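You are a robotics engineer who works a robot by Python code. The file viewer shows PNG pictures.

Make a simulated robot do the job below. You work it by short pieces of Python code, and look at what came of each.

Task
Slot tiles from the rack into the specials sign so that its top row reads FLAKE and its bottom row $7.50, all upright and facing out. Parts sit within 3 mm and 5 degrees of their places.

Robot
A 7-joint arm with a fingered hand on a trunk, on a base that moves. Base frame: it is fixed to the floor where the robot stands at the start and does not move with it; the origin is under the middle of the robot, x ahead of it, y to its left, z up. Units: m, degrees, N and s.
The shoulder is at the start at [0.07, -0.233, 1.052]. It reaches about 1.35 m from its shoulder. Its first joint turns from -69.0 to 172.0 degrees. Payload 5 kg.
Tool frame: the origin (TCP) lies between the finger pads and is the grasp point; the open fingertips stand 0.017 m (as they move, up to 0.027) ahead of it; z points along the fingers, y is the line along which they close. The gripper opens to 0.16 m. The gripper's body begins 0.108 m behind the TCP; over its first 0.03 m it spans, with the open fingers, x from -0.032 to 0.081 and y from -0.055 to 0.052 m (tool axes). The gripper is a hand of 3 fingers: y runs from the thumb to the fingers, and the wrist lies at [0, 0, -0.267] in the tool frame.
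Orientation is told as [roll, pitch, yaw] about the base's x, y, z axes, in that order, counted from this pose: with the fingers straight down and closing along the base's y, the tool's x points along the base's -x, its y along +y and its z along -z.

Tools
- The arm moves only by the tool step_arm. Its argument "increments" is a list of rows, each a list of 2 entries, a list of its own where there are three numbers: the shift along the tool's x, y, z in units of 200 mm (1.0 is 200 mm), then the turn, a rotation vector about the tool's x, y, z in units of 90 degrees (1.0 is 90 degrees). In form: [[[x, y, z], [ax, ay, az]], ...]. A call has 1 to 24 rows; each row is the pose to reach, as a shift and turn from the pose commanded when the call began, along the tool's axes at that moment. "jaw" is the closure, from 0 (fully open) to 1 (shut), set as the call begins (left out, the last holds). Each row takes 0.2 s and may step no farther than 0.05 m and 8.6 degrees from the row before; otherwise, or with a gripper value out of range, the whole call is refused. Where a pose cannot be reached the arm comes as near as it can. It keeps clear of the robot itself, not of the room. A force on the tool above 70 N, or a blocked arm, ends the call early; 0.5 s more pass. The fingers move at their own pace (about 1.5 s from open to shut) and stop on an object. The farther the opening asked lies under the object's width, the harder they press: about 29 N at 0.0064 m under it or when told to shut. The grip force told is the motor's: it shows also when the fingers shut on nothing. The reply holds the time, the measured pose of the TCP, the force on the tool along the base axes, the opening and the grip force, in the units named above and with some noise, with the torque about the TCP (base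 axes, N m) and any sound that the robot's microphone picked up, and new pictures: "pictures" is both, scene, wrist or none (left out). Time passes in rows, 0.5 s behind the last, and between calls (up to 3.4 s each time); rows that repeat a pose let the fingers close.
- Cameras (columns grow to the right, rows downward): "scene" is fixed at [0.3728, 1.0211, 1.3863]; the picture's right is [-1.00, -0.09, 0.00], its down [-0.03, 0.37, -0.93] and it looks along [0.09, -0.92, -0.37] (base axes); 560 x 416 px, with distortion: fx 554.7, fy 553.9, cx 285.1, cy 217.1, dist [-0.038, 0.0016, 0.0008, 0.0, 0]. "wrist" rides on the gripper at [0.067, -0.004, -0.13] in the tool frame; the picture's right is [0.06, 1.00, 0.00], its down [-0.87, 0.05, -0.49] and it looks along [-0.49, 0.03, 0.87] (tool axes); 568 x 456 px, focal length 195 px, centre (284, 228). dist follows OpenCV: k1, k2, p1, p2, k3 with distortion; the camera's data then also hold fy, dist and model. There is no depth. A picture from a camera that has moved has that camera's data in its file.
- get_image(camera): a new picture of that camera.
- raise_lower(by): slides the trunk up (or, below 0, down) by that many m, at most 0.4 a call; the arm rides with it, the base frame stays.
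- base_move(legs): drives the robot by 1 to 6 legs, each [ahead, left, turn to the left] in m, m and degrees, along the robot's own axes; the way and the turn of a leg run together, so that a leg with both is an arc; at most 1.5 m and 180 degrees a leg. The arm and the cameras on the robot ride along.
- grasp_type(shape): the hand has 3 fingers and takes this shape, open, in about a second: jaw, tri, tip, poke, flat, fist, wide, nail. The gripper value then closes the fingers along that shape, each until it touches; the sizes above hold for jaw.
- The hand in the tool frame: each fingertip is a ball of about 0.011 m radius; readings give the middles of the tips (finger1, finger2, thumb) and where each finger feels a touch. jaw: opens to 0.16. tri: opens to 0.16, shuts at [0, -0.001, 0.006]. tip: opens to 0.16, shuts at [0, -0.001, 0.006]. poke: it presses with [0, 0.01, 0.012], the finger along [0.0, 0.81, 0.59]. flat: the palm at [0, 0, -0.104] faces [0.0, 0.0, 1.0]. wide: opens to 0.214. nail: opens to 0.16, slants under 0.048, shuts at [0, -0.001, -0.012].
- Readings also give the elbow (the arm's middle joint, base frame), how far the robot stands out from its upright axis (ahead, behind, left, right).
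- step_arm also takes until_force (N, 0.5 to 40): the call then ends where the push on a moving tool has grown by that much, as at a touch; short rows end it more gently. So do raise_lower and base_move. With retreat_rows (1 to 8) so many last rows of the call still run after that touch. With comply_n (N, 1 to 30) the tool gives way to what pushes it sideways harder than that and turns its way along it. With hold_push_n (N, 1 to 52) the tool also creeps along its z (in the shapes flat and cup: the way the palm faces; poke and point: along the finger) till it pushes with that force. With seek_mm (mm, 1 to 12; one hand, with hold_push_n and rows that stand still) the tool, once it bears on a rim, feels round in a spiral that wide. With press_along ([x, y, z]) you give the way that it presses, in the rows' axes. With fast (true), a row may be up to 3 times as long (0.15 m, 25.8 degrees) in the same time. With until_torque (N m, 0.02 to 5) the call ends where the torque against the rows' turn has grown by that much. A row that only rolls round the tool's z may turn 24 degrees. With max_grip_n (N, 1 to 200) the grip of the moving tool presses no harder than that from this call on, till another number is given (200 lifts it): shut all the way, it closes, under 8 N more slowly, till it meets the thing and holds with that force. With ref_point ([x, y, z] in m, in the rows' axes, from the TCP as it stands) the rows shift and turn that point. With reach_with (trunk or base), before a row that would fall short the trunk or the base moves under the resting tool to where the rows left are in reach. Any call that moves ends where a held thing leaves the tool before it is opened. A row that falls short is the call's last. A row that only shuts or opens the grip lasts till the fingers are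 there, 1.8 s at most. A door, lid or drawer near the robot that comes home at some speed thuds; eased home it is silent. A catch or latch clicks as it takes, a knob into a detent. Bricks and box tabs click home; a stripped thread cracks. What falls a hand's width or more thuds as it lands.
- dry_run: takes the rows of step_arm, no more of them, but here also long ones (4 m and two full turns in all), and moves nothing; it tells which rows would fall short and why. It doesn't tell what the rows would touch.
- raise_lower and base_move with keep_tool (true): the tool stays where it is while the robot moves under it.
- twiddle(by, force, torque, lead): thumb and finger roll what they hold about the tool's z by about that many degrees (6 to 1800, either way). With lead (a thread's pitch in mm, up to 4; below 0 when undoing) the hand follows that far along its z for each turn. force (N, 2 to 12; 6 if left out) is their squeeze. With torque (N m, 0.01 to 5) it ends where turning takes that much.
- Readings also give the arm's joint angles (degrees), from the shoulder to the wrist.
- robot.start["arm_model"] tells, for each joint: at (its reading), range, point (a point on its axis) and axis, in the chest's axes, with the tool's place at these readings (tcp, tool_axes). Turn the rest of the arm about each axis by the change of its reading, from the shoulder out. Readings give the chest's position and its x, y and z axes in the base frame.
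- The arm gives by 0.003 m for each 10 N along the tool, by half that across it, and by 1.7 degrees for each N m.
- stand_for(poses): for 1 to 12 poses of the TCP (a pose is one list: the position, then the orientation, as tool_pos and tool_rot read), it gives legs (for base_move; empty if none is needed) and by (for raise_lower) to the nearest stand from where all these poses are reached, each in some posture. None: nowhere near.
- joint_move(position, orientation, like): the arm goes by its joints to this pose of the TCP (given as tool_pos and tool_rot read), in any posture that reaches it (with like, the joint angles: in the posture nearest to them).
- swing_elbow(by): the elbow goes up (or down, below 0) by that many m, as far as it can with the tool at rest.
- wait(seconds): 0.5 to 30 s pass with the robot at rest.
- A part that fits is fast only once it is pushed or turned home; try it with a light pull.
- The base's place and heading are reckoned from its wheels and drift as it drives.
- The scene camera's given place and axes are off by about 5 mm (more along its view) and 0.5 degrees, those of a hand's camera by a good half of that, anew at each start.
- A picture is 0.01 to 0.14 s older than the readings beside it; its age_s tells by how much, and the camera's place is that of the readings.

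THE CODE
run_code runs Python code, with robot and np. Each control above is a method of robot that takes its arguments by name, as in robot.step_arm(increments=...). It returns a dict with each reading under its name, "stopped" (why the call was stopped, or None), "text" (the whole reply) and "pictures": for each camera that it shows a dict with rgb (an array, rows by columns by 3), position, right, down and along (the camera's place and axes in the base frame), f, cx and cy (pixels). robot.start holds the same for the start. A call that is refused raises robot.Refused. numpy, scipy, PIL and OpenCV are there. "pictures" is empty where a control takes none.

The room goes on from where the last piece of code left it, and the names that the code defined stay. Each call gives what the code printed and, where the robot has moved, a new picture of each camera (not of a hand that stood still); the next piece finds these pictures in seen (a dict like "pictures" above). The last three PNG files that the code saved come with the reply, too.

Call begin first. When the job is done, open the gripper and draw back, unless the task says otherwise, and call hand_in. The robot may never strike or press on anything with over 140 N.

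Request:
begin()

```text
The code runs in /workdir/runs/start0.
time_s: 0.0
tool_pos: [0.6325, -0.4918, 1.2004]
tool_rot: [0.2, -0.3, 0.0]
wrist_force: [-0.2, -1.1, -1.5]
torque: [0.01, 0.01, -0.03]
width: 0.1601
grasp_force: 0.0
shape: jaw
fingertips: [[0.0151, 0.0901, 0.0067], [-0.0144, 0.0895, 0.0069], [0.0003, -0.0916, 0.0046]]
joint angles: [-9.9, 146.7, 18.8, 94.6, -83.7, 55.1, 23.5]
elbow: [0.186, -0.5315, 1.5143]
trunk travel left (down, up): [-0.442, 0.498]
robot x, y, heading: [-0.0023, -0.0021, -0.2]
stands out: [0.687, 0.28, 0.28, 0.63]
chest position: [0.002, -0.0031, 1.0527]
chest axes: [[1.0, 0.0, -0.0014], [0.0, 1.0, 0.0022], [0.0014, -0.0022, 1.0]]
at 0 s; pictures: scene, wrist
```

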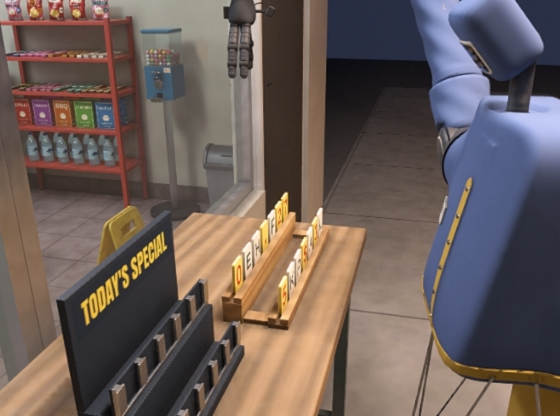

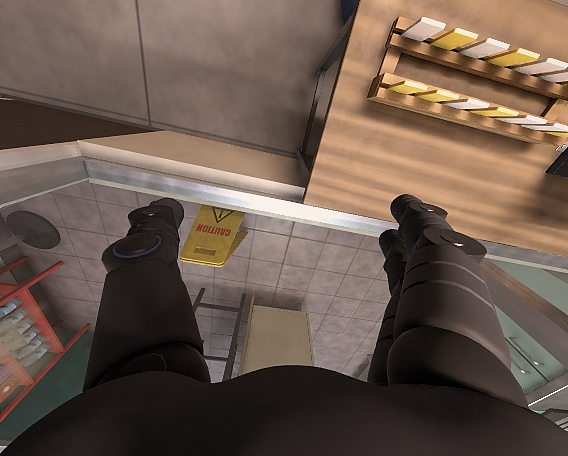

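```python
import json
from PIL import Image
s=robot.start
for k,v in s.items():
    if k!='pictures': print(k,v)
for c,p in s['pictures'].items():
    print(c,{k:v for k,v in p.items() if k!='rgb'})
im=Image.fromarray(s['pictures']['scene']['rgb'])
im.crop((40,170,380,416)).resize((1360,984),Image.LANCZOS).save('a.png')
im=Image.fromarray(s['pictures']['wrist']['rgb'])
im.crop((340,0,568,200)).resize((1140,1000),Image.LANCZOS).save('b.png')
```

```text
stopped None
text time_s: 0.0
tool_pos: [0.6325, -0.4918, 1.2004]
tool_rot: [0.2, -0.3, 0.0]
wrist_force: [-0.2, -1.1, -1.5]
torque: [0.01, 0.01, -0.03]
width: 0.1601
grasp_force: 0.0
shape: jaw
fingertips: [[0.0151, 0.0901, 0.0067], [-0.0144, 0.0895, 0.0069], [0.0003, -0.0916, 0.0046]]
joint angles: [-9.9, 146.7, 18.8, 94.6, -83.7, 55.1, 23.5]
elbow: [0.186, -0.5315, 1.5143]
trunk travel left (down, up): [-0.442, 0.498]
robot x, y, heading: [-0.0023, -0.0021, -0.2]
stands out: [0.687, 0.28, 0.28, 0.63]
chest position: [0.002, -0.0031, 1.0527]
chest axes: [[1.0, 0.0, -0.0014], [0.0, 1.0, 0.0022], [0.0014, -0.0022, 1.0]]
time_s 0.0
tool_pos [0.6325, -0.4918, 1.2004]
tool_rot [0.2, -0.3, 0.0]
wrist_force [-0.2, -1.1, -1.5]
torque [0.01, 0.01, -0.03]
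width 0.1601
grasp_force 0.0
shape jaw
fingertips [[0.0151, 0.0901, 0.0067], [-0.0144, 0.0895, 0.0069], [0.0003, -0.0916, 0.0046]]
joint angles [-9.9, 146.7, 18.8, 94.6, -83.7, 55.1, 23.5]
elbow [0.186, -0.5315, 1.5143]
trunk travel left (down, up) [-0.442, 0.498]
robot x, y, heading [-0.0023, -0.0021, -0.2]
stands out [0.687, 0.28, 0.28, 0.63]
chest position [0.002, -0.0031, 1.0527]
chest axes [[1.0, 0.0, -0.0014], [0.0, 1.0, 0.0022], [0.0014, -0.0022, 1.0]]
arm_model {'at': [-9.95, 146.72, 18.77, 94.62, -83.66, 55.14, 23.47], 'range': [[-66.0, 170.0], [-23.0, 147.0], [-147.0, 147.0], [2.0, 144.0], [-84.0, 84.0], [-115.0, 115.0], [-172.0, 172.0]], 'point': [[0.0685, -0.1429, -0.0009], [0.0685, -0.2309, -0.0007], [0.0927, -0.323, 0.1382], [0.1853, -0.5279, 0.4629], [0.5959, -0.4151, 0.4705], [0.6271, -0.4861, 0.417], [0.6276, -0.4862, 0.362]], 'axis': [[0.0, -1.0, 0.0022], [-0.9852, 0.0004, 0.1714], [0.1433, -0.5469, 0.8249], [-0.228, 0.7928, 0.5652], [0.2203, -0.5234, 0.8231], [0.9174, 0.3979, 0.0075], [0.0086, -0.0011, -1.0]], 'slides': [False, False, False, False, False, False, False], 'tcp': [0.6294, -0.4864, 0.1503], 'tool_axes': [[-1.0, 0.0004, -0.0086], [0.0004, 1.0, -0.0011], [0.0086, -0.0011, -1.0]]}
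scene {'position': array([0.3728, 1.0211, 1.3863]), 'right': array([-0.9956, -0.0934,  0.    ]), 'down': array([-0.0346,  0.3689, -0.9288]), 'along': array([ 0.0867, -0.9248, -0.3705]), 'f': 554.7, 'cx': 285.1, 'cy': 217.1, 'fy': 553.9, 'dist': array([-0.038 ,  0.0016,  0.0008,  0.    ,  0.    ]), 'model': 'radial', 'age_s': 0.096}
wrist {'position': array([ 0.5663, -0.4973,  1.3287]), 'right': array([-0.0606,  0.9982,  0.0028]), 'down': array([0.8657, 0.0512, 0.498 ]), 'along': array([ 0.4969,  0.0327, -0.8671]), 'f': 194.9, 'cx': 284.0, 'cy': 228.0, 'age_s': 0.093}
at 0 s; pictures: a.png, b.png
```

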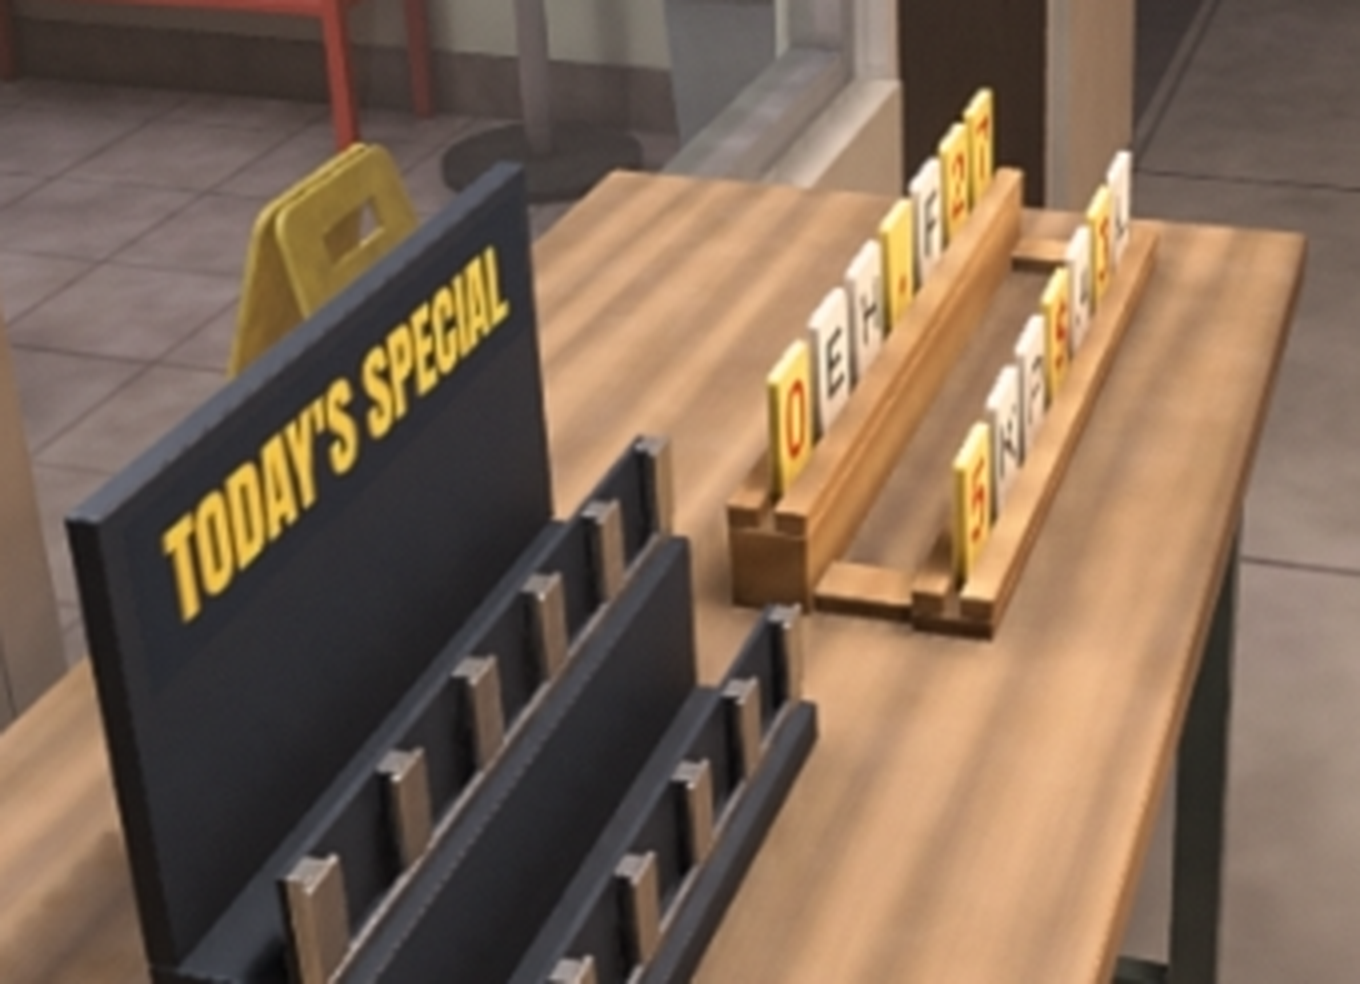

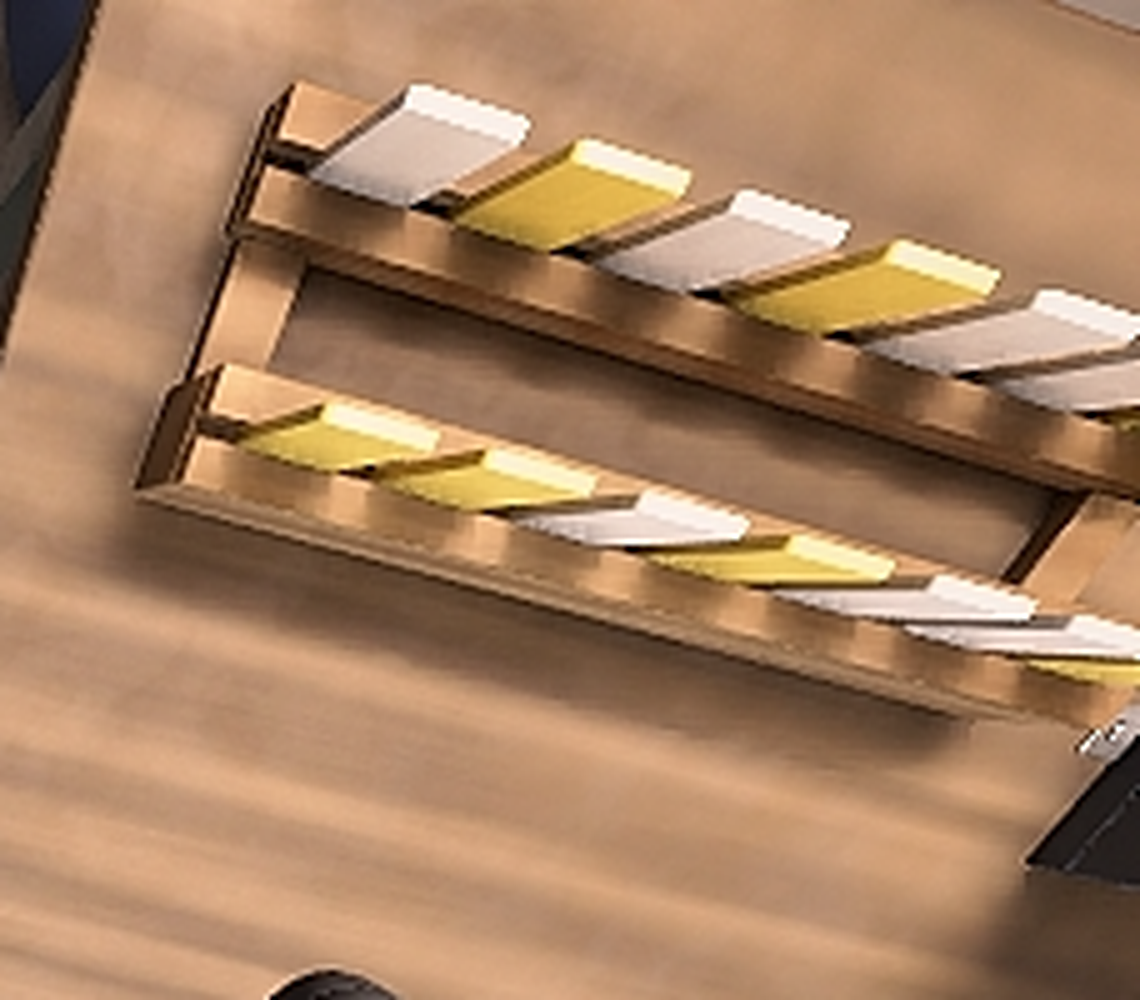

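```python
import cv2, time
from scipy.spatial.transform import Rotation as Rot
from PIL import ImageDraw
np.set_printoptions(precision=4,suppress=True,linewidth=150)
R0=np.diag([-1.,1,-1])
def rpy2R(r): return Rot.from_euler('xyz',r,degrees=True).as_matrix()@R0
def R2rpy(R): return Rot.from_matrix(R@R0.T).as_euler('xyz',degrees=True)
def camR(p): 
    M=np.array([p['right'],p['down'],p['along']]).T
    U,_,Vt=np.linalg.svd(M); return U@Vt
def ray(p,uv):
    fy=p.get('fy',p['f'])
    if 'dist' in p:
        K=np.array([[p['f'],0,p['cx']],[0,fy,p['cy']],[0,0,1]])
        x,y=cv2.undistortPoints(np.array([[uv]],float),K,np.array(p['dist']))[0,0]
    else: x,y=(uv[0]-p['cx'])/p['f'],(uv[1]-p['cy'])/fy
    d=camR(p)@np.array([x,y,1.]); return np.array(p['position']),d/np.linalg.norm(d)
def proj(p,X):
    X=np.atleast_2d(np.array(X,float)); c=(X-p['position'])@camR(p)
    x=c[:,0]/c[:,2]; y=c[:,1]/c[:,2]
    if 'dist' in p:
        k1,k2,p1,p2,k3=p['dist']; r2=x*x+y*y; k=1+k1*r2+k2*r2**2+k3*r2**3
        x,y=x*k+2*p1*x*y+p2*(r2+2*x*x), y*k+p1*(r2+2*y*y)+2*p2*x*y
    return np.stack([p['f']*x+p['cx'],p.get('fy',p['f'])*y+p['cy']],1)
def tri(obs):
    A=np.zeros((3,3));b=np.zeros(3)
    for p,uv in obs:
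        o,d=ray(p,uv);M=np.eye(3)-np.outer(d,d);A+=M;b+=M@o
    X=np.linalg.solve(A,b)
    return X,[np.round(proj(p,X)[0]-uv,1) for p,uv in obs]
def onz(p,uv,z):
    o,d=ray(p,uv); return o+d*(z-o[2])/d[2]
S0=s['pictures']['scene'];W0=s['pictures']['wrist']
sc=lambda x,y:(40+x/4,170+y/4)
wr=lambda x,y:(340+x/5,y/5)
for n,a,b in [('front rail far corner',(1158,235),(298,83)),('back rail far front corner',(1022,172),(222,366)),('L top far',(1124,152),(410,95)),('7 top far',(986,90),(328,412)),('table corner',(615,170),None)]:
    if b: print(n,tri([(S0,sc(*a)),(W0,wr(*b))]))
print(tri([(S0,sc(615,170)),(W0,(303,204))]))
```

```text
front rail far corner (array([ 0.3887, -0.2949,  0.8287]), [array([-2.7,  0.7]), array([ 1.5, -5.9])])
back rail far front corner (array([ 0.4776, -0.3112,  0.8638]), [array([-2.6,  0.3]), array([ 0.9, -4.7])])
L top far (array([ 0.4108, -0.2826,  0.8899]), [array([-2.5,  0.7]), array([ 1.8, -5.9])])
7 top far (array([ 0.4989, -0.2963,  0.9247]), [array([-2.4,  0.2]), array([ 1.1, -4.6])])
(array([ 0.776 , -0.429 ,  0.8113]), [array([-1.4, -0.5]), array([-0. , -1.5])])
at 0 s; pictures: none, as the robot has not moved
```

```python
last=s
def pose(r=None):
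    r=r or last
    return np.array(r['tool_pos'],float),rpy2R(r['tool_rot'])
def brief(r):
    print('t',r['time_s'],'pos',r['tool_pos'],'rot',r['tool_rot'],'F',r['wrist_force'],'T',r['torque'],'w',r['width'],'g',r['grasp_force'],'stop',r['stopped'])
def mkrows(p0,Ra,p1,Rb,step=0.03,astep=6,hold=0):
    d=Ra.T@(np.array(p1)-p0); rv=Rot.from_matrix(Ra.T@Rb).as_rotvec(degrees=True)
    n=max(1,int(np.ceil(np.linalg.norm(d)/step-1e-9)),int(np.ceil(np.linalg.norm(rv)/astep-1e-9)))
    rows=[[list(d*i/n/0.2),list(rv*i/n/90)] for i in range(1,n+1)]
    return rows+[rows[-1]]*hold
def move(p,rpy=None,step=0.03,astep=6,hold=1,quiet=False,**kw):
    global last
    while True:
        p0,Ra=pose()
        Rb=Ra if rpy is None else (rpy if np.ndim(rpy)==2 else rpy2R(rpy))
        rows=mkrows(p0,Ra,p,Rb,step,astep,hold)
        more=len(rows)>24
        if more: rows=rows[:min(24,len(rows)-hold-1)] if len(rows)-hold>1 else rows[:24]
        last=robot.step_arm(increments=rows,**kw)
        if last['stopped'] or not more: break
    if not quiet or last['stopped']: brief(last)
    if 'short' in last['text']: print(last['text'])
    return last
def dry(p,rpy):
    p0,Ra=pose(); rows=mkrows(p0,Ra,p,rpy2R(rpy),0.1,15)
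    r=robot.dry_run(increments=rows); print(r['text'])
shots={}
def snap(name,cam='wrist'):
    r=robot.get_image(camera=cam); p=r['pictures'][cam]; p['tool']=pose(r if 'tool_pos' in r else last); shots[name]=p; return p
def show(p,fn,box=None,k=2,rot=False,pts=None):
    im=Image.fromarray(p['rgb'])
    if box is None: box=(0,0)+im.size
    im=im.crop(box).resize((int((box[2]-box[0])*k),int((box[3]-box[1])*k)),Image.BICUBIC)
    if pts is not None:
        d=ImageDraw.Draw(im)
        for u,v in pts:
            x=(u+.5-box[0])*k;y=(v+.5-box[1])*k; d.line((x-4,y,x+4,y),fill=(0,255,0));d.line((x,y-4,x,y+4),fill=(0,255,0))
    if rot: im=im.rotate(180)
    im.save(fn)
dry([0.48,-0.13,1.08],[0,-20,-12])
print(robot.stand_for(poses=[[[0.41,-0.27,0.88],[0,0,78]],[[0.55,0.4,0.88],[0,0,85]],[[0.62,0.4,0.95],[0,0,85]]] ) if False else '')
for yaw in (80,-100):
    try: print(robot.stand_for(poses=[[0.41,-0.27,0.88,0,0,yaw],[0.55,0.4,0.88,0,0,yaw],[0.62,0.4,1.05,0,0,yaw]])['text'])
    except Exception as e: print(e)
```

```text
every row is in reach
fingertips at the last pose, as now bent (base frame): [[0.487, -0.038, 1.068], [0.514, -0.044, 1.078], [0.462, -0.219, 1.075]]

legs: [[-0.075, 0.075, 0.0]]
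by: 0.0
legs: [[-0.075, 0.15, 0.0]]
by: 0.0
at 0 s; pictures: scene, wrist
```

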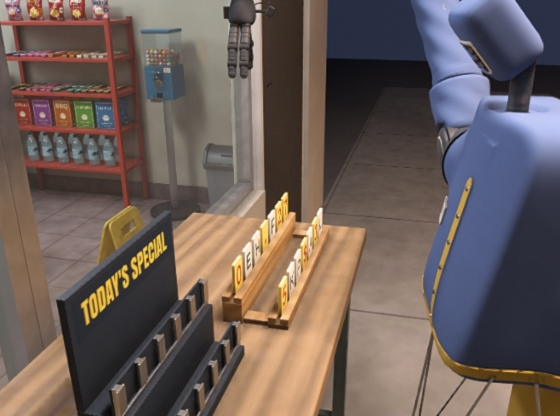

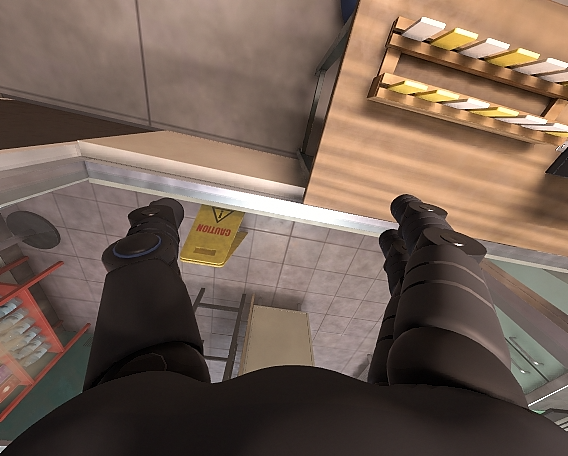

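```python
move([0.46,-0.15,1.12],[0,-10,-10])
snap('r1')
dry([0.39,-0.13,0.99],[0,-15,-10])
show(shots['r1'],'a.png',k=2,rot=True)
print(last['joint angles'],last['elbow'])
```

```text
t 4.1 pos [0.4611, -0.1489, 1.1206] rot [0.0, -10.2, -10.0] F [-0.6, 0.4, -0.6] T [0.01, 0.03, -0.04] w 0.1602 g 0.1 stop None
would fall short: row 2 (row 2: joint 4 at its end (1 is at the shoulder); short by 0.075 m and 2.0 degrees; the last pose is in reach with the trunk moved by -0.15 m; with reach_with the robot looks for a place from which the rows are in reach)
fingertips at the last pose, as now bent (base frame): [[0.391, -0.039, 0.98], [0.419, -0.044, 0.987], [0.373, -0.221, 0.985]]
[-12.0, 144.3, 61.2, 134.2, -64.7, 48.2, 104.5] [0.1875, -0.5343, 1.5138]
at 4 s; pictures: scene, wrist, a.png
```

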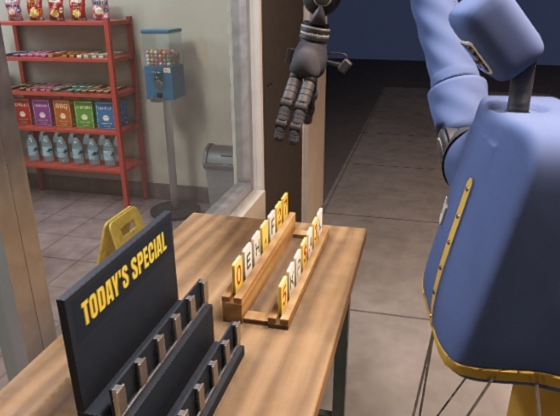

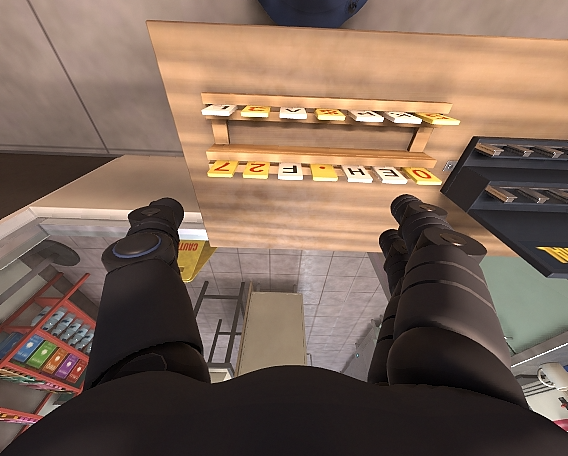

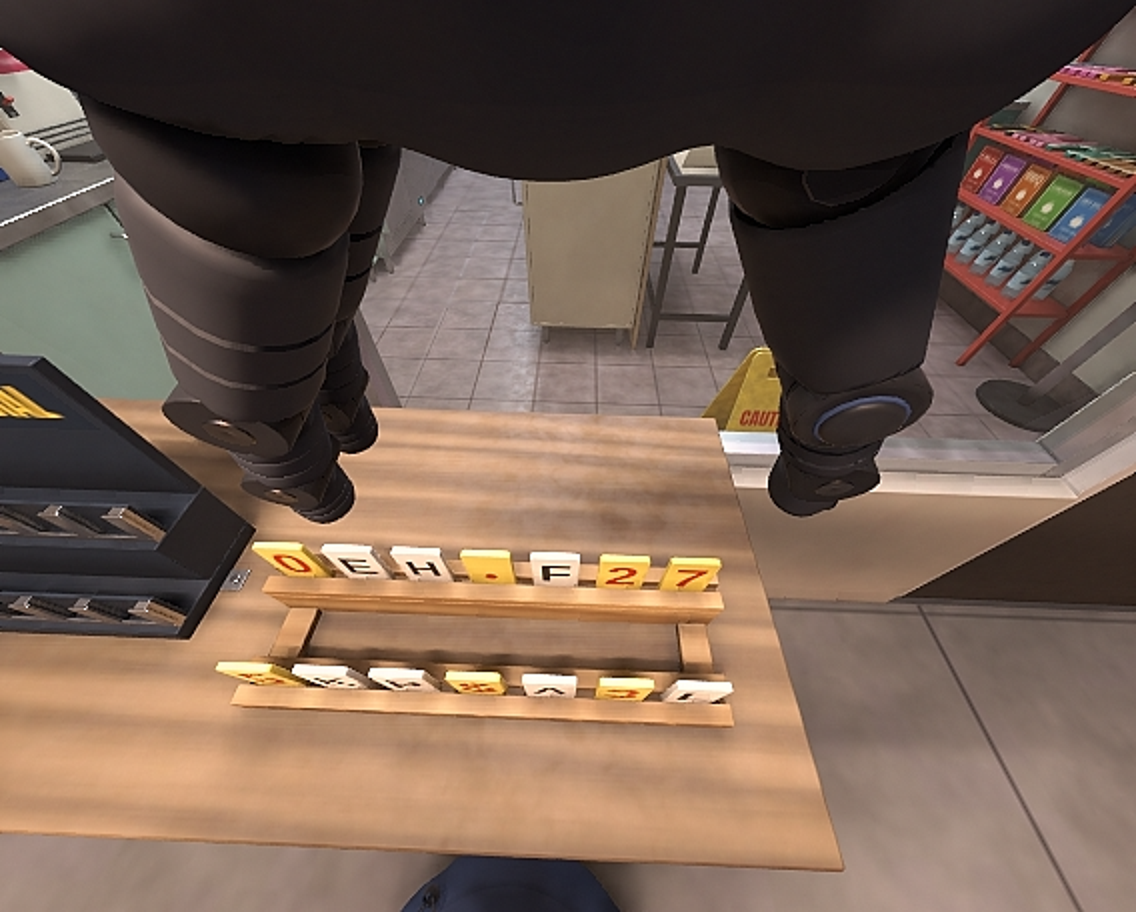

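```python
last=robot.base_move(legs=[[-0.13,0.0,0],[0,0.22,0]]); print(last['text'])
```

```text
time_s: 6.7
tool_pos: [0.331, 0.0709, 1.12]
tool_rot: [0.1, -10.2, -10.1]
wrist_force: [-0.8, -0.6, -0.3]
torque: [0.06, 0.0, -0.02]
width: 0.1602
grasp_force: 0.1
shape: jaw
fingertips: [[0.0155, 0.0901, 0.0061], [-0.015, 0.0904, 0.0065], [0.0003, -0.0916, 0.0046]]
joint angles: [-12.0, 144.2, 61.1, 134.2, -64.7, 48.2, 104.3]
elbow: [0.0535, -0.3115, 1.5132]
trunk travel left (down, up): [-0.442, 0.498]
robot x, y, heading: [-0.1314, 0.2216, 0.1]
stands out: [0.506, 0.28, 0.28, 0.632]
chest position: [-0.1288, 0.2206, 1.0535]
chest axes: [[1.0, -0.0018, -0.001], [0.0018, 1.0, 0.0022], [0.001, -0.0022, 1.0]]
at 7 s; pictures: scene, wrist
```

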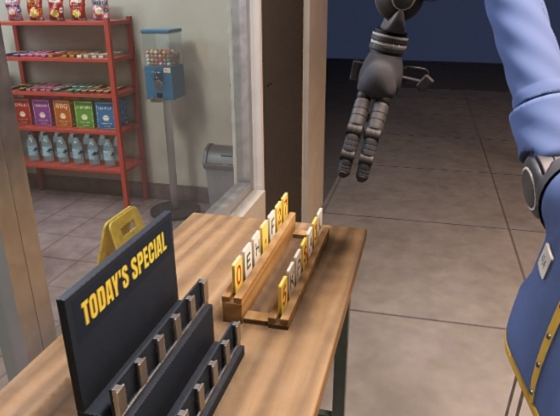

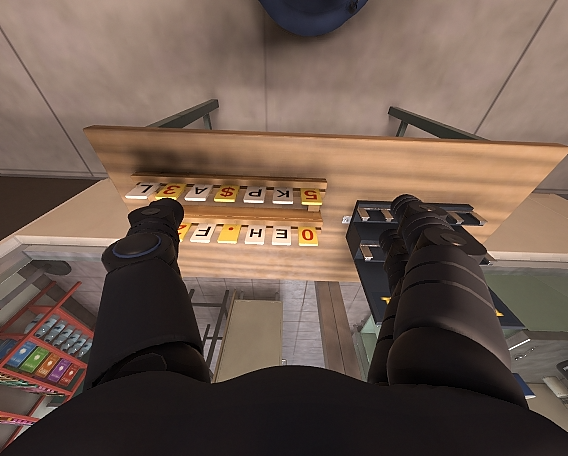

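```python
snap('r2')
move([0.42,-0.03,1.0],[0,-15,-10]); snap('r3'); print(last['joint angles'],last['elbow'])
move([0.40,-0.2,1.0],[0,-15,-10]); snap('r4'); print(last['joint angles'],last['elbow'])
show(shots['r3'],'a.png',box=(84,60,484,300),k=3,rot=True)
show(shots['r4'],'b.png',box=(84,60,484,300),k=3,rot=True)
```

```text
t 8.9 pos [0.4189, -0.0293, 1.0014] rot [-0.2, -14.8, -9.9] F [0.2, 0.2, -0.8] T [-0.01, 0.0, -0.01] w 0.1602 g 0.1 stop None
[-20.3, 136.8, 49.0, 137.4, -66.1, 25.8, 94.3] [0.1078, -0.376, 1.4436]
t 10.5 pos [0.4007, -0.2008, 0.9997] rot [0.2, -15.2, -10.2] F [0.1, -0.2, 0.6] T [-0.04, 0.04, 0.0] w 0.1602 g 0.1 stop None
[-0.9, 124.3, 24.2, 135.6, -70.6, 24.3, 71.4] [-0.018, -0.4672, 1.3815]
at 11 s; pictures: scene, wrist, a.png, b.png
```

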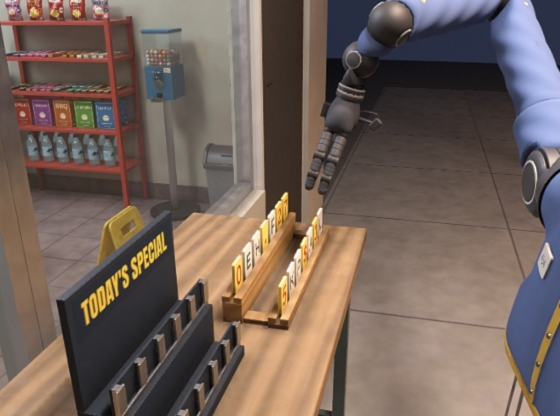

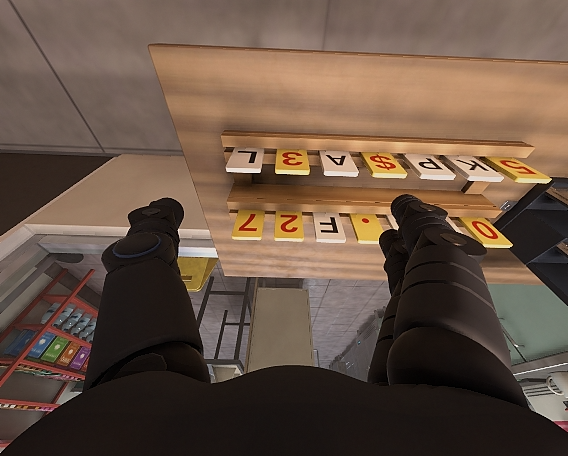

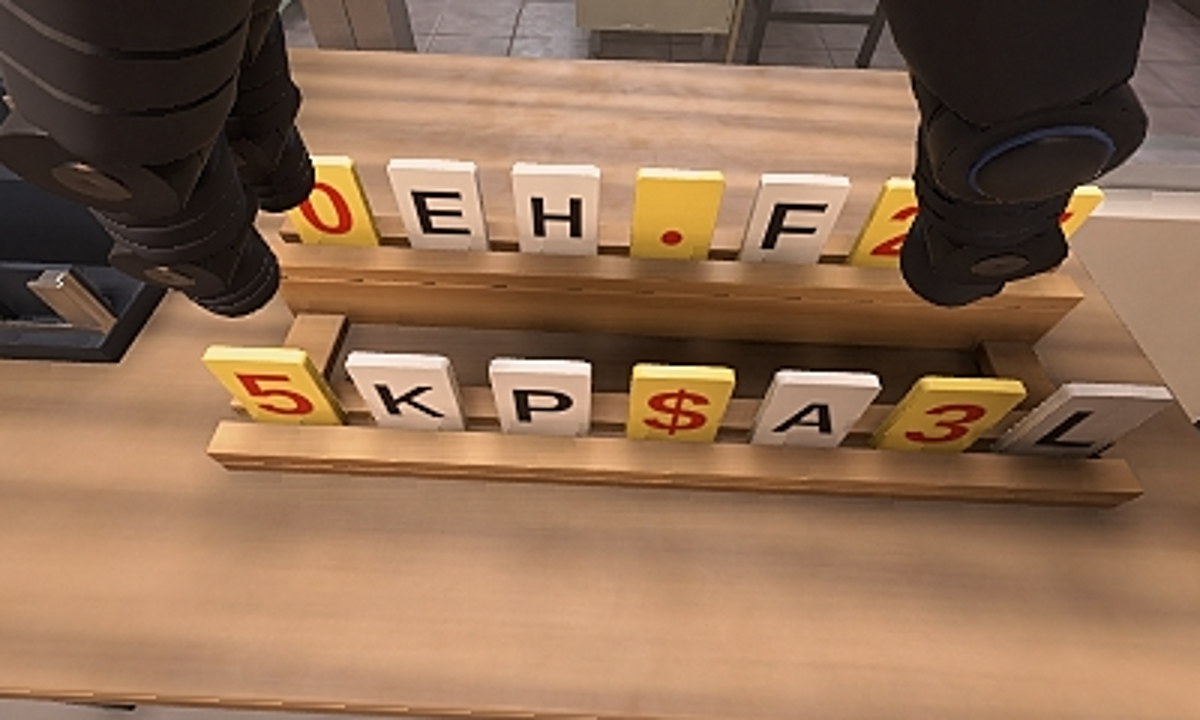

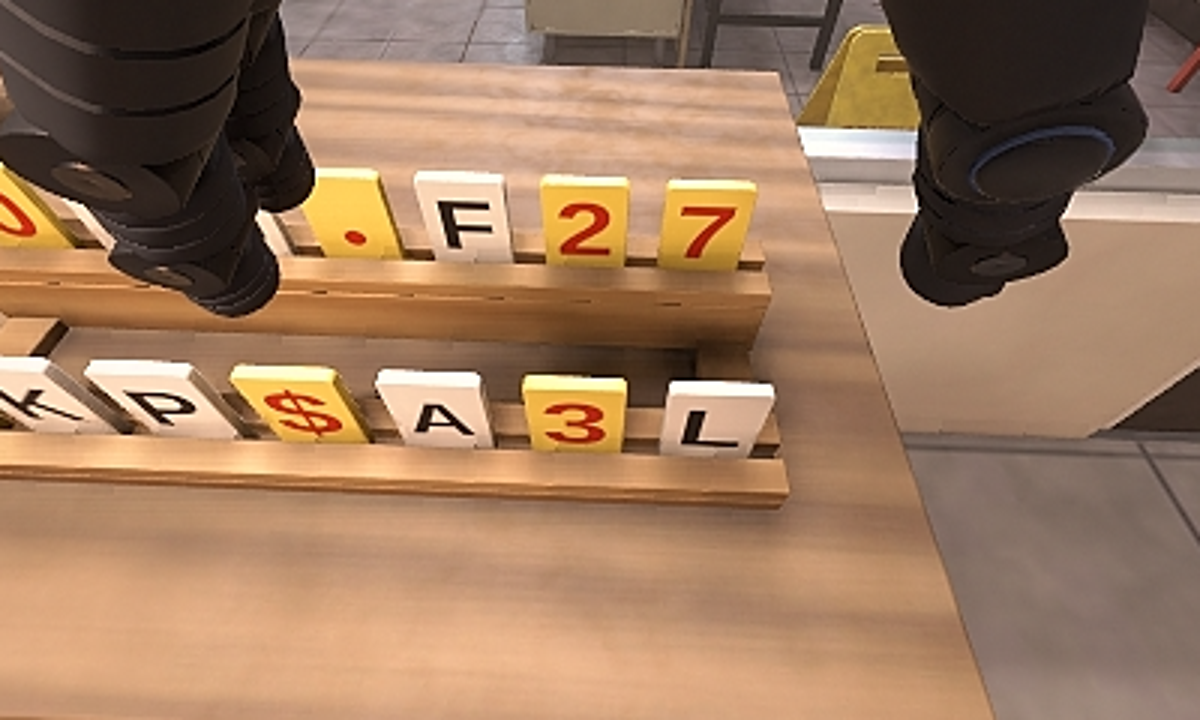

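```python
move([0.40,0.0,1.05],[0,-15,-10],quiet=True)
move([0.44,0.2,1.05],[0,-15,-5]); snap('s1'); print(last['joint angles'],last['elbow'])
move([0.45,0.36,1.05],[0,-15,-5]); snap('s2'); print(last['joint angles'],last['elbow'])
show(shots['s1'],'a.png',box=(84,90,484,390),k=3,rot=True)
show(shots['s2'],'b.png',box=(84,90,484,390),k=3,rot=True)
```

```text
t 14.4 pos [0.4271, 0.1309, 1.0503] rot [0.3, -14.9, -6.7] F [0.7, -0.1, -0.7] T [0.01, 0.01, -0.05] w 0.1602 g 0.0 stop None
time_s: 14.4
tool_pos: [0.4271, 0.1309, 1.0503]
tool_rot: [0.3, -14.9, -6.7]
wrist_force: [0.7, -0.1, -0.7]
torque: [0.01, 0.01, -0.05]
width: 0.1602
grasp_force: 0.0
shape: jaw
fingertips: [[0.0155, 0.0901, 0.0061], [-0.015, 0.0904, 0.0065], [0.0003, -0.0916, 0.0046]]
joint angles: [-42.7, 147.0, 84.5, 130.0, -83.4, 28.7, 103.2]
elbow: [0.2765, -0.2872, 1.4084]
out of reach, approached as far as the arm can: row 5 (row 5: joint 2, 5 at its end (1 is at the shoulder); short by 0.011 m and 0.0 degrees)
joints allow a turn about the tool's z of: [60.0, -270.0]
trunk travel left (down, up): [-0.442, 0.498]
robot x, y, heading: [-0.1315, 0.2212, 0.1]
stands out: [0.596, 0.28, 0.28, 0.591]
chest position: [-0.1266, 0.2195, 1.0517]
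chest axes: [[1.0, -0.0018, -0.0016], [0.0018, 1.0, 0.0015], [0.0016, -0.0015, 1.0]]
[-42.7, 147.0, 84.5, 130.0, -83.4, 28.7, 103.2] [0.2765, -0.2872, 1.4084]
t 15.0 pos [0.4262, 0.1316, 1.0494] rot [0.5, -15.1, -6.6] F [-0.2, -0.3, 0.3] T [-0.02, 0.02, -0.02] w 0.1602 g 0.0 stop None
time_s: 15.0
tool_pos: [0.4262, 0.1316, 1.0494]
tool_rot: [0.5, -15.1, -6.6]
wrist_force: [-0.2, -0.3, 0.3]
torque: [-0.02, 0.02, -0.02]
width: 0.1602
grasp_force: 0.0
shape: jaw
fingertips: [[0.0155, 0.0901, 0.0061], [-0.015, 0.0904, 0.0065], [0.0003, -0.0916, 0.0046]]
joint angles: [-43.4, 146.8, 85.2, 130.2, -83.6, 28.3, 103.5]
elbow: [0.2791, -0.2876, 1.4086]
out of reach, approached as far as the arm can: row 1 (row 1: joint 2, 5 at its end (1 is at the shoulder); short by 0.027 m and 0.0 degrees)
joints allow a turn about the tool's z of: [60.0, -270.0]
trunk travel left (down, up): [-0.442, 0.498]
robot x, y, heading: [-0.1314, 0.2212, 0.1]
stands out: [0.596, 0.28, 0.28, 0.591]
chest position: [-0.1288, 0.2199, 1.0521]
chest axes: [[1.0, -0.0017, -0.0016], [0.0017, 1.0, 0.0017], [0.0016, -0.0017, 1.0]]
[-43.4, 146.8, 85.2, 130.2, -83.6, 28.3, 103.5] [0.2791, -0.2876, 1.4086]
at 15 s; pictures: scene, wrist, a.png, b.png
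```

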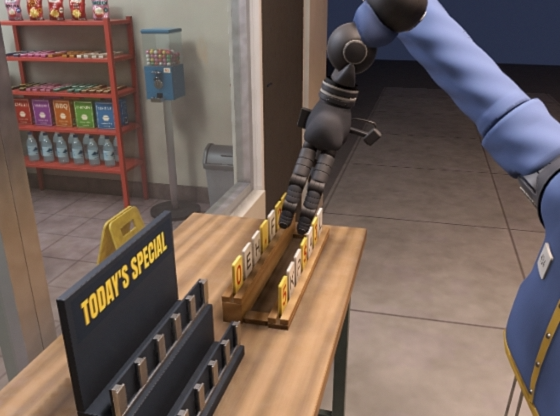

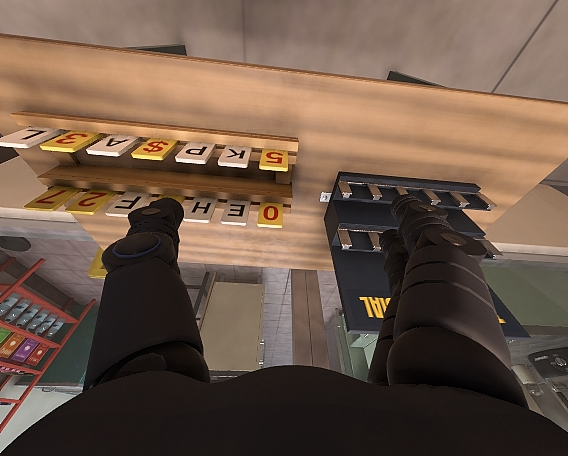

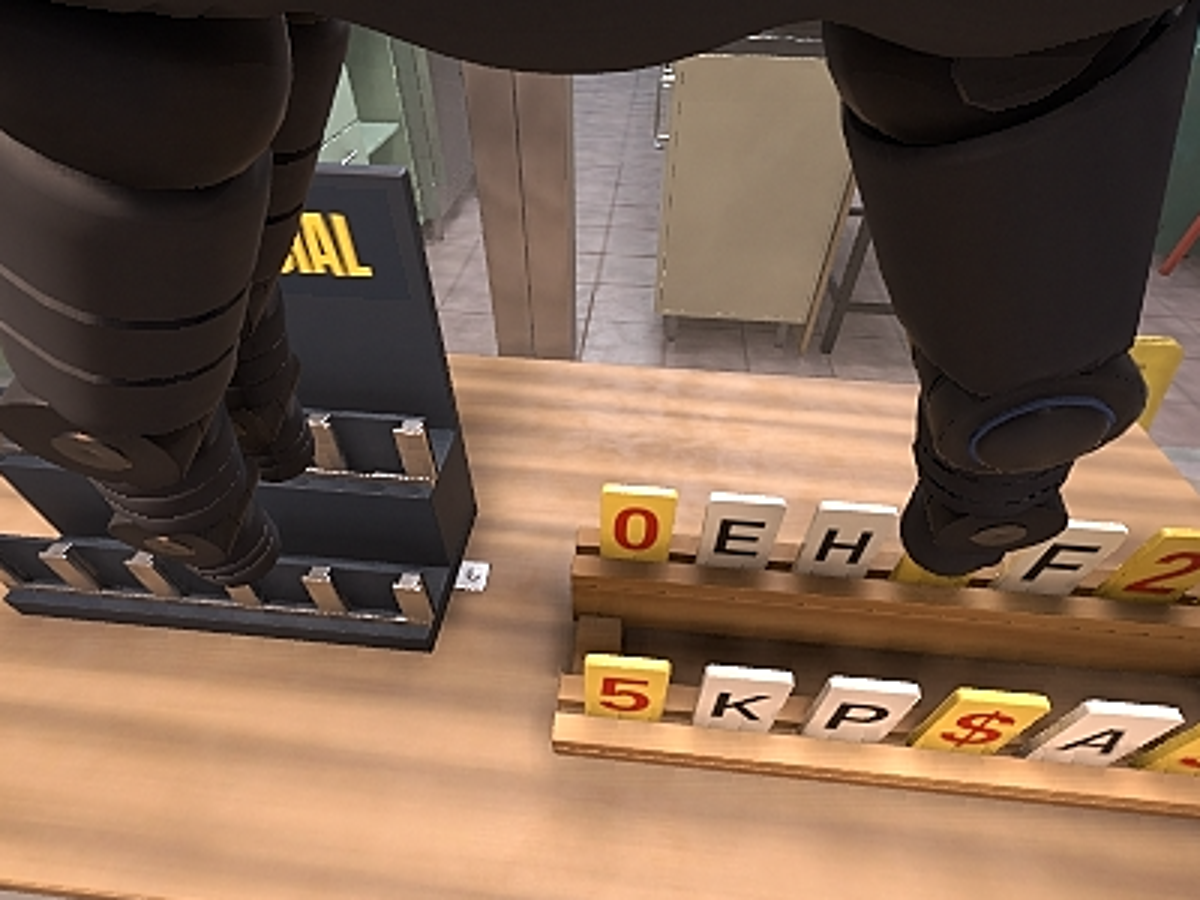

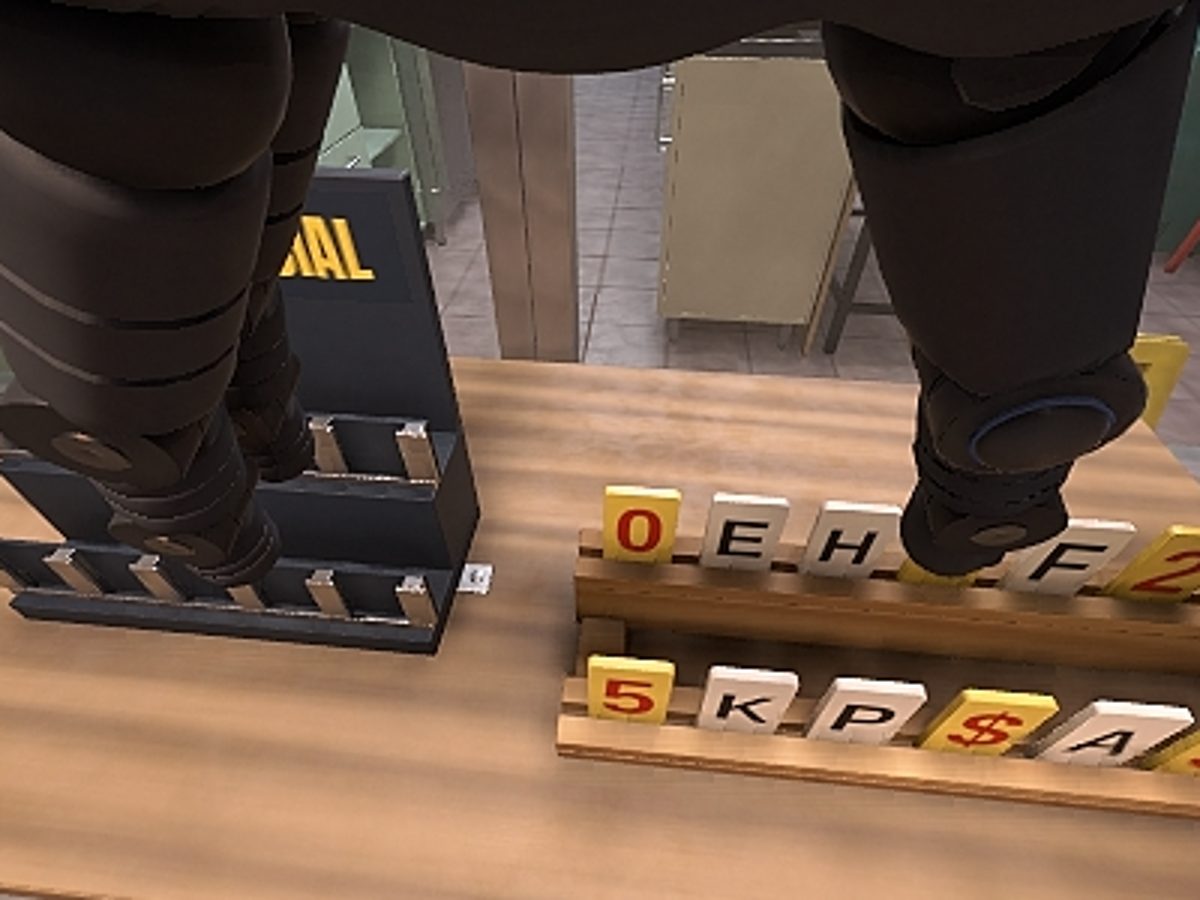

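```python
AM=robot.start['arm_model']
at=np.array(AM['at']);rng=np.array(AM['range']);PT=np.array(AM['point']);AX=np.array(AM['axis']);AX/=np.linalg.norm(AX,axis=1)[:,None]
TCP0=np.array(AM['tcp']);TA=np.array(AM['tool_axes']).T
def fk(q):
    R=np.eye(3);t=np.zeros(3);pts=[];axs=[]
    for i in range(7):
        pts.append(R@PT[i]+t);axs.append(R@AX[i])
        Ri=Rot.from_rotvec(AX[i]*np.radians(q[i]-at[i])).as_matrix()
        t=t+R@(PT[i]-Ri@PT[i]);R=R@Ri
    return R@TCP0+t,R@TA,np.array(pts),np.array(axs)
p,R,_,_=fk(last['joint angles']);print(p+np.array(last['chest position']),R2rpy(R),last['tool_pos'])
def rc(box,k):
    return lambda x,y:(box[2]-x/k-.5,box[3]-y/k-.5)
f=rc((84,90,484,390),3)
for n,a,b in [('board top right front',(525,165),(405,178)),('top row right post',(655,440),(412,423)),('bottom row right post',(785,610),(410,578)),('bottom 2',(742,683),(318,572)),('bottom ledge corner',(818,705),(435,630)),('top ledge corner',(688,540),(437,487)),('5 top left',(970,458),(585,657))]:
    print(n,tri([(S0,sc(*a)),(shots['s1'],f(*b))]))
for n,a,z in [('board top left',(100,520),1.05),('top left post',(312,868),0.935)]:
    print(n,onz(S0,sc(*a),z))
```

```text
[0.4239 0.1358 1.049 ] [  0.3932 -15.2456  -6.5129] [0.4262, 0.1316, 1.0494]
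board top right front (array([0.6321, 0.2106, 1.0624]), [array([0.5, 1.5]), array([-0.2,  2. ])])
top row right post (array([0.5832, 0.2234, 0.9497]), [array([-0.2, -0.2]), array([ 0. , -0.2])])
bottom row right post (array([0.5307, 0.2315, 0.8765]), [array([-0.7, -0.5]), array([ 0.2, -0.9])])
bottom 2 (array([0.5381, 0.2857, 0.876 ]), [array([-0.5, -0.4]), array([ 0.1, -0.6])])
bottom ledge corner (array([0.5217, 0.2258, 0.8274]), [array([-2.3, -1.5]), array([ 0.5, -2.5])])
top ledge corner (array([0.5754, 0.2181, 0.902 ]), [array([-1.6, -1.6]), array([ 0.4, -2.1])])
5 top left (array([0.4631, 0.133 , 0.8995]), [array([-1.2, -0.8]), array([ 0.3, -1.9])])
board top left [0.6886 0.4728 1.05  ]
top left post [0.6324 0.4836 0.935 ]
at 15 s; pictures: none, as the robot has not moved
```

```python
def rodr(a,th):
    K=np.array([[0,-a[2],a[1]],[a[2],0,-a[0]],[-a[1],a[0],0]]);return np.eye(3)+np.sin(th)*K+(1-np.cos(th))*K@K
def fk(q):
    R=np.eye(3);t=np.zeros(3);pts=[];axs=[]
    for i in range(7):
        pts.append(R@PT[i]+t);axs.append(R@AX[i])
        Ri=rodr(AX[i],np.radians(q[i]-at[i]))
        t=t+R@(PT[i]-Ri@PT[i]);R=R@Ri
    return R@TCP0+t,R@TA,np.array(pts),np.array(axs)
def ik(p,R,q0,it=40):
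    q=np.array(q0,float)
    for k in range(it):
        pp,RR,pts,axs=fk(q)
        E=R@RR.T; w=0.5*np.array([E[2,1]-E[1,2],E[0,2]-E[2,0],E[1,0]-E[0,1]])
        e=np.r_[p-pp,w*0.3]
        J=np.vstack([np.cross(axs,pp-pts).T,axs.T*0.3])
        Jp=J.T@np.linalg.inv(J@J.T+1e-4*np.eye(6))
        g=np.exp(-(q-rng[:,0])/12)-np.exp(-(rng[:,1]-q)/12); g=g/(np.abs(g).sum()+0.02)
        dq=np.degrees(Jp@e)+((np.eye(7)-Jp@J)@g*6 if k<it-5 else 0)
        dq*=min(1,20/np.abs(dq).max()); q=np.clip(q+dq,rng[:,0],rng[:,1])
    return q,np.linalg.norm(e),np.minimum(q-rng[:,0],rng[:,1]-q).min()
WP=[(0.41,-0.2,0.89),(0.41,-0.2,1.0),(0.46,0.12,0.89),(0.46,0.12,1.02),(0.5,-0.22,0.93),(0.54,0.25,0.88),(0.58,0.48,0.88),(0.63,0.47,1.04),(0.59,0.24,1.04)]
def evalstand(bx,by,h,zc,yaw,verbose=False):
    Rb=Rot.from_euler('z',h,degrees=True).as_matrix();m=[]
    q=[-10,120,30,110,-60,50,10 if yaw>0 else -150]
    for P in WP:
        q,e,mm=ik(Rb.T@(np.array(P)-[bx,by,zc]),Rb.T@rpy2R([0,0,yaw]),q,30)
        m.append(mm if e<2e-3 else -e*100)
        if verbose: print(P,q.round(),round(e,4),round(mm))
    return min(m)
t=time.time();res=[]
for bx in(-0.2,-0.1,0.0):
  for by in (0.2,0.35,0.5):
    for h in (-12,15,40):
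      for zc in (0.85,1.05,1.25,1.45):
        res.append((round(evalstand(bx,by,h,zc,79),1),bx,by,h,zc))
res.sort(reverse=True);print(time.time()-t);print(*res[:20],sep='\n')
evalstand(*res[0][1:],79,True)
```

```text
11.108312845230103
(np.float64(5.6), -0.2, 0.5, 40, 1.25)
(np.float64(3.1), -0.2, 0.35, 40, 1.45)
(np.float64(2.3), -0.1, 0.35, 15, 1.45)
(np.float64(0.7), -0.1, 0.5, 15, 1.25)
(np.float64(0.5), -0.2, 0.5, 40, 1.45)
(np.float64(0.2), 0.0, 0.5, 15, 1.45)
(np.float64(-0.4), -0.2, 0.5, 15, 1.25)
(np.float64(-0.5), -0.1, 0.5, 15, 1.05)
(np.float64(-0.6), -0.1, 0.5, 15, 1.45)
(np.float64(-1.0), -0.2, 0.35, 40, 1.05)
(np.float64(-1.3), -0.2, 0.5, 15, 1.45)
(np.float64(-1.8), -0.2, 0.5, 40, 1.05)
(np.float64(-1.8), -0.2, 0.2, 40, 1.05)
(np.float64(-2.4), 0.0, 0.5, 15, 1.05)
(np.float64(-3.3), -0.2, 0.5, 15, 1.05)
(np.float64(-4.3), 0.0, 0.5, 15, 1.25)
(np.float64(-4.3), -0.1, 0.2, 40, 1.05)
(np.float64(-4.9), 0.0, 0.35, 15, 1.45)
(np.float64(-8.0), 0.0, 0.5, 15, 0.85)
(np.float64(-8.3), 0.0, 0.35, 15, 1.05)
(0.41, -0.2, 0.89) [ 48. 135. -94. 105. -49.  19. -63.] 0.0 12
(0.41, -0.2, 1.0) [ 42. 141. -85. 105. -53.  27. -64.] 0.0 6
(0.46, 0.12, 0.89) [ 36. 125. -67. 129. -54.   7. -26.] 0.0 15
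(0.46, 0.12, 1.02) [ 37. 133. -55. 129. -61.  20. -27.] 0.0 14
(0.5, -0.22, 0.93) [ 36. 130. -86.  95. -46.  28. -61.] 0.0 17
(0.54, 0.25, 0.88) [ 13. 114. -38. 124. -58.   7. -13.] 0.0 20
(0.58, 0.48, 0.88) [-36. 122.  14. 119. -55.  10.   8.] 0.0 25
(0.63, 0.47, 1.04) [-21. 128.   9. 113. -61.  26.   1.] 0.0 19
(0.59, 0.24, 1.04) [ 11. 127. -29. 118. -60.  25. -17.] 0.0 20
at 15 s; pictures: none, as the robot has not moved
```

```python
t=time.time();res=[]
for bx in(-0.35,-0.27,-0.2,-0.12):
  for by in (0.2,0.3,0.4,0.5):
    for h in (0,15,30,45):
      for zc in (1.05,1.2,1.35,1.5):
        res.append((float(round(evalstand(bx,by,h,zc,79),1)),bx,by,h,zc))
res.sort(reverse=True);print(time.time()-t);print(*res[:20],sep='\n')
evalstand(*res[0][1:],79,True)
print([r for r in res if r[3]==0][:5])
```

```text
31.218101024627686
(17.2, -0.35, 0.5, 45, 1.35)
(11.4, -0.35, 0.5, 45, 1.2)
(11.1, -0.2, 0.5, 30, 1.2)
(10.2, -0.35, 0.3, 45, 1.5)
(10.1, -0.35, 0.4, 45, 1.2)
(9.8, -0.27, 0.5, 30, 1.5)
(9.4, -0.2, 0.4, 30, 1.5)
(9.2, -0.27, 0.5, 30, 1.2)
(8.8, -0.35, 0.5, 30, 1.5)
(8.4, -0.2, 0.5, 30, 1.5)
(8.1, -0.12, 0.4, 30, 1.5)
(7.8, -0.35, 0.3, 45, 1.2)
(7.7, -0.27, 0.4, 15, 1.5)
(7.1, -0.12, 0.3, 15, 1.5)
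(6.7, -0.35, 0.4, 45, 1.5)
(6.4, -0.12, 0.5, 30, 1.5)
(6.2, -0.2, 0.4, 30, 1.2)
(6.2, -0.27, 0.2, 30, 1.5)
(6.0, -0.27, 0.4, 30, 1.5)
(5.8, -0.27, 0.5, 30, 1.35)
(0.41, -0.2, 0.89) [  43.  121. -100.   87.  -38.   25.  -58.] 0.0 26
(0.41, -0.2, 1.0) [ 33. 128. -91.  90. -39.  31. -57.] 0.0 19
(0.46, 0.12, 0.89) [ 24. 114. -68. 108. -45.  10. -31.] 0.0 33
(0.46, 0.12, 1.02) [ 24. 124. -60. 112. -51.  18. -30.] 0.0 23
(0.5, -0.22, 0.93) [ 23. 116. -89.  75. -30.  37. -53.] 0.0 31
(0.54, 0.25, 0.88) [ -4. 107. -33. 102. -51.  10. -23.] 0.0 33
(0.58, 0.48, 0.88) [-49. 121.  10.  98. -45.  15.  -4.] 0.0 17
(0.63, 0.47, 1.04) [-34. 125.   6.  93. -54.  26.  -9.] 0.0 22
(0.59, 0.24, 1.04) [ -4. 120. -30.  99. -52.  25. -24.] 0.0 27
[(-12.2, -0.12, 0.5, 0, 1.2), (-13.2, -0.12, 0.5, 0, 1.05), (-16.5, -0.2, 0.5, 0, 1.2), (-19.0, -0.2, 0.5, 0, 1.05), (-20.2, -0.12, 0.5, 0, 1.35)]
at 15 s; pictures: none, as the robot has not moved
```

```python
t=time.time();res=[]
for bx in(-0.45,-0.37,-0.3,-0.22):
  for by in (0.3,0.4,0.5,0.6):
    for h in (45,60,75,90):
      for zc in (1.15,1.25,1.35,1.45):
        res.append((float(round(evalstand(bx,by,h,zc,79),1)),bx,by,h,zc))
res.sort(reverse=True);print(time.time()-t);print(*res[:20],sep='\n')
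evalstand(*res[0][1:],79,True)
show(snap('sc1','scene'),'a.png',k=2)
```

```text
27.023321866989136
(21.9, -0.37, 0.6, 45, 1.35)
(18.0, -0.45, 0.6, 45, 1.25)
(16.2, -0.37, 0.6, 45, 1.25)
(16.0, -0.45, 0.6, 45, 1.35)
(15.7, -0.37, 0.5, 45, 1.35)
(15.3, -0.37, 0.5, 45, 1.25)
(14.6, -0.45, 0.5, 45, 1.25)
(13.9, -0.37, 0.4, 45, 1.25)
(12.6, -0.45, 0.5, 60, 1.25)
(12.5, -0.45, 0.6, 45, 1.15)
(12.5, -0.45, 0.3, 60, 1.35)
(12.2, -0.3, 0.6, 45, 1.25)
(12.2, -0.45, 0.6, 60, 1.25)
(11.1, -0.37, 0.6, 45, 1.15)
(10.7, -0.37, 0.5, 45, 1.15)
(10.6, -0.45, 0.4, 60, 1.25)
(9.8, -0.3, 0.5, 45, 1.25)
(9.8, -0.45, 0.5, 45, 1.15)
(9.8, -0.45, 0.4, 45, 1.25)
(9.5, -0.22, 0.6, 45, 1.35)
(0.41, -0.2, 0.89) [  45.  116. -107.   71.  -37.   34.  -65.] 0.0 31
(0.41, -0.2, 1.0) [ 32. 123. -97.  74. -36.  40. -63.] 0.0 24
(0.46, 0.12, 0.89) [ 25. 116. -75. 100. -40.  16. -39.] 0.0 31
(0.46, 0.12, 1.02) [ 25. 125. -68. 103. -47.  23. -40.] 0.0 22
(0.5, -0.22, 0.93) [ 23. 109. -97.  57. -27.  48. -57.] 0.0 38
(0.54, 0.25, 0.88) [  3. 109. -47.  96. -46.  15. -31.] 0.0 38
(0.58, 0.48, 0.88) [-40. 114.   2.  96. -48.  15. -14.] 0.0 26
(0.63, 0.47, 1.04) [-27. 122.  -6.  91. -54.  28. -18.] 0.0 25
(0.59, 0.24, 1.04) [  0. 120. -40.  92. -50.  29. -33.] 0.0 27
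at 15 s; pictures: a.png
```

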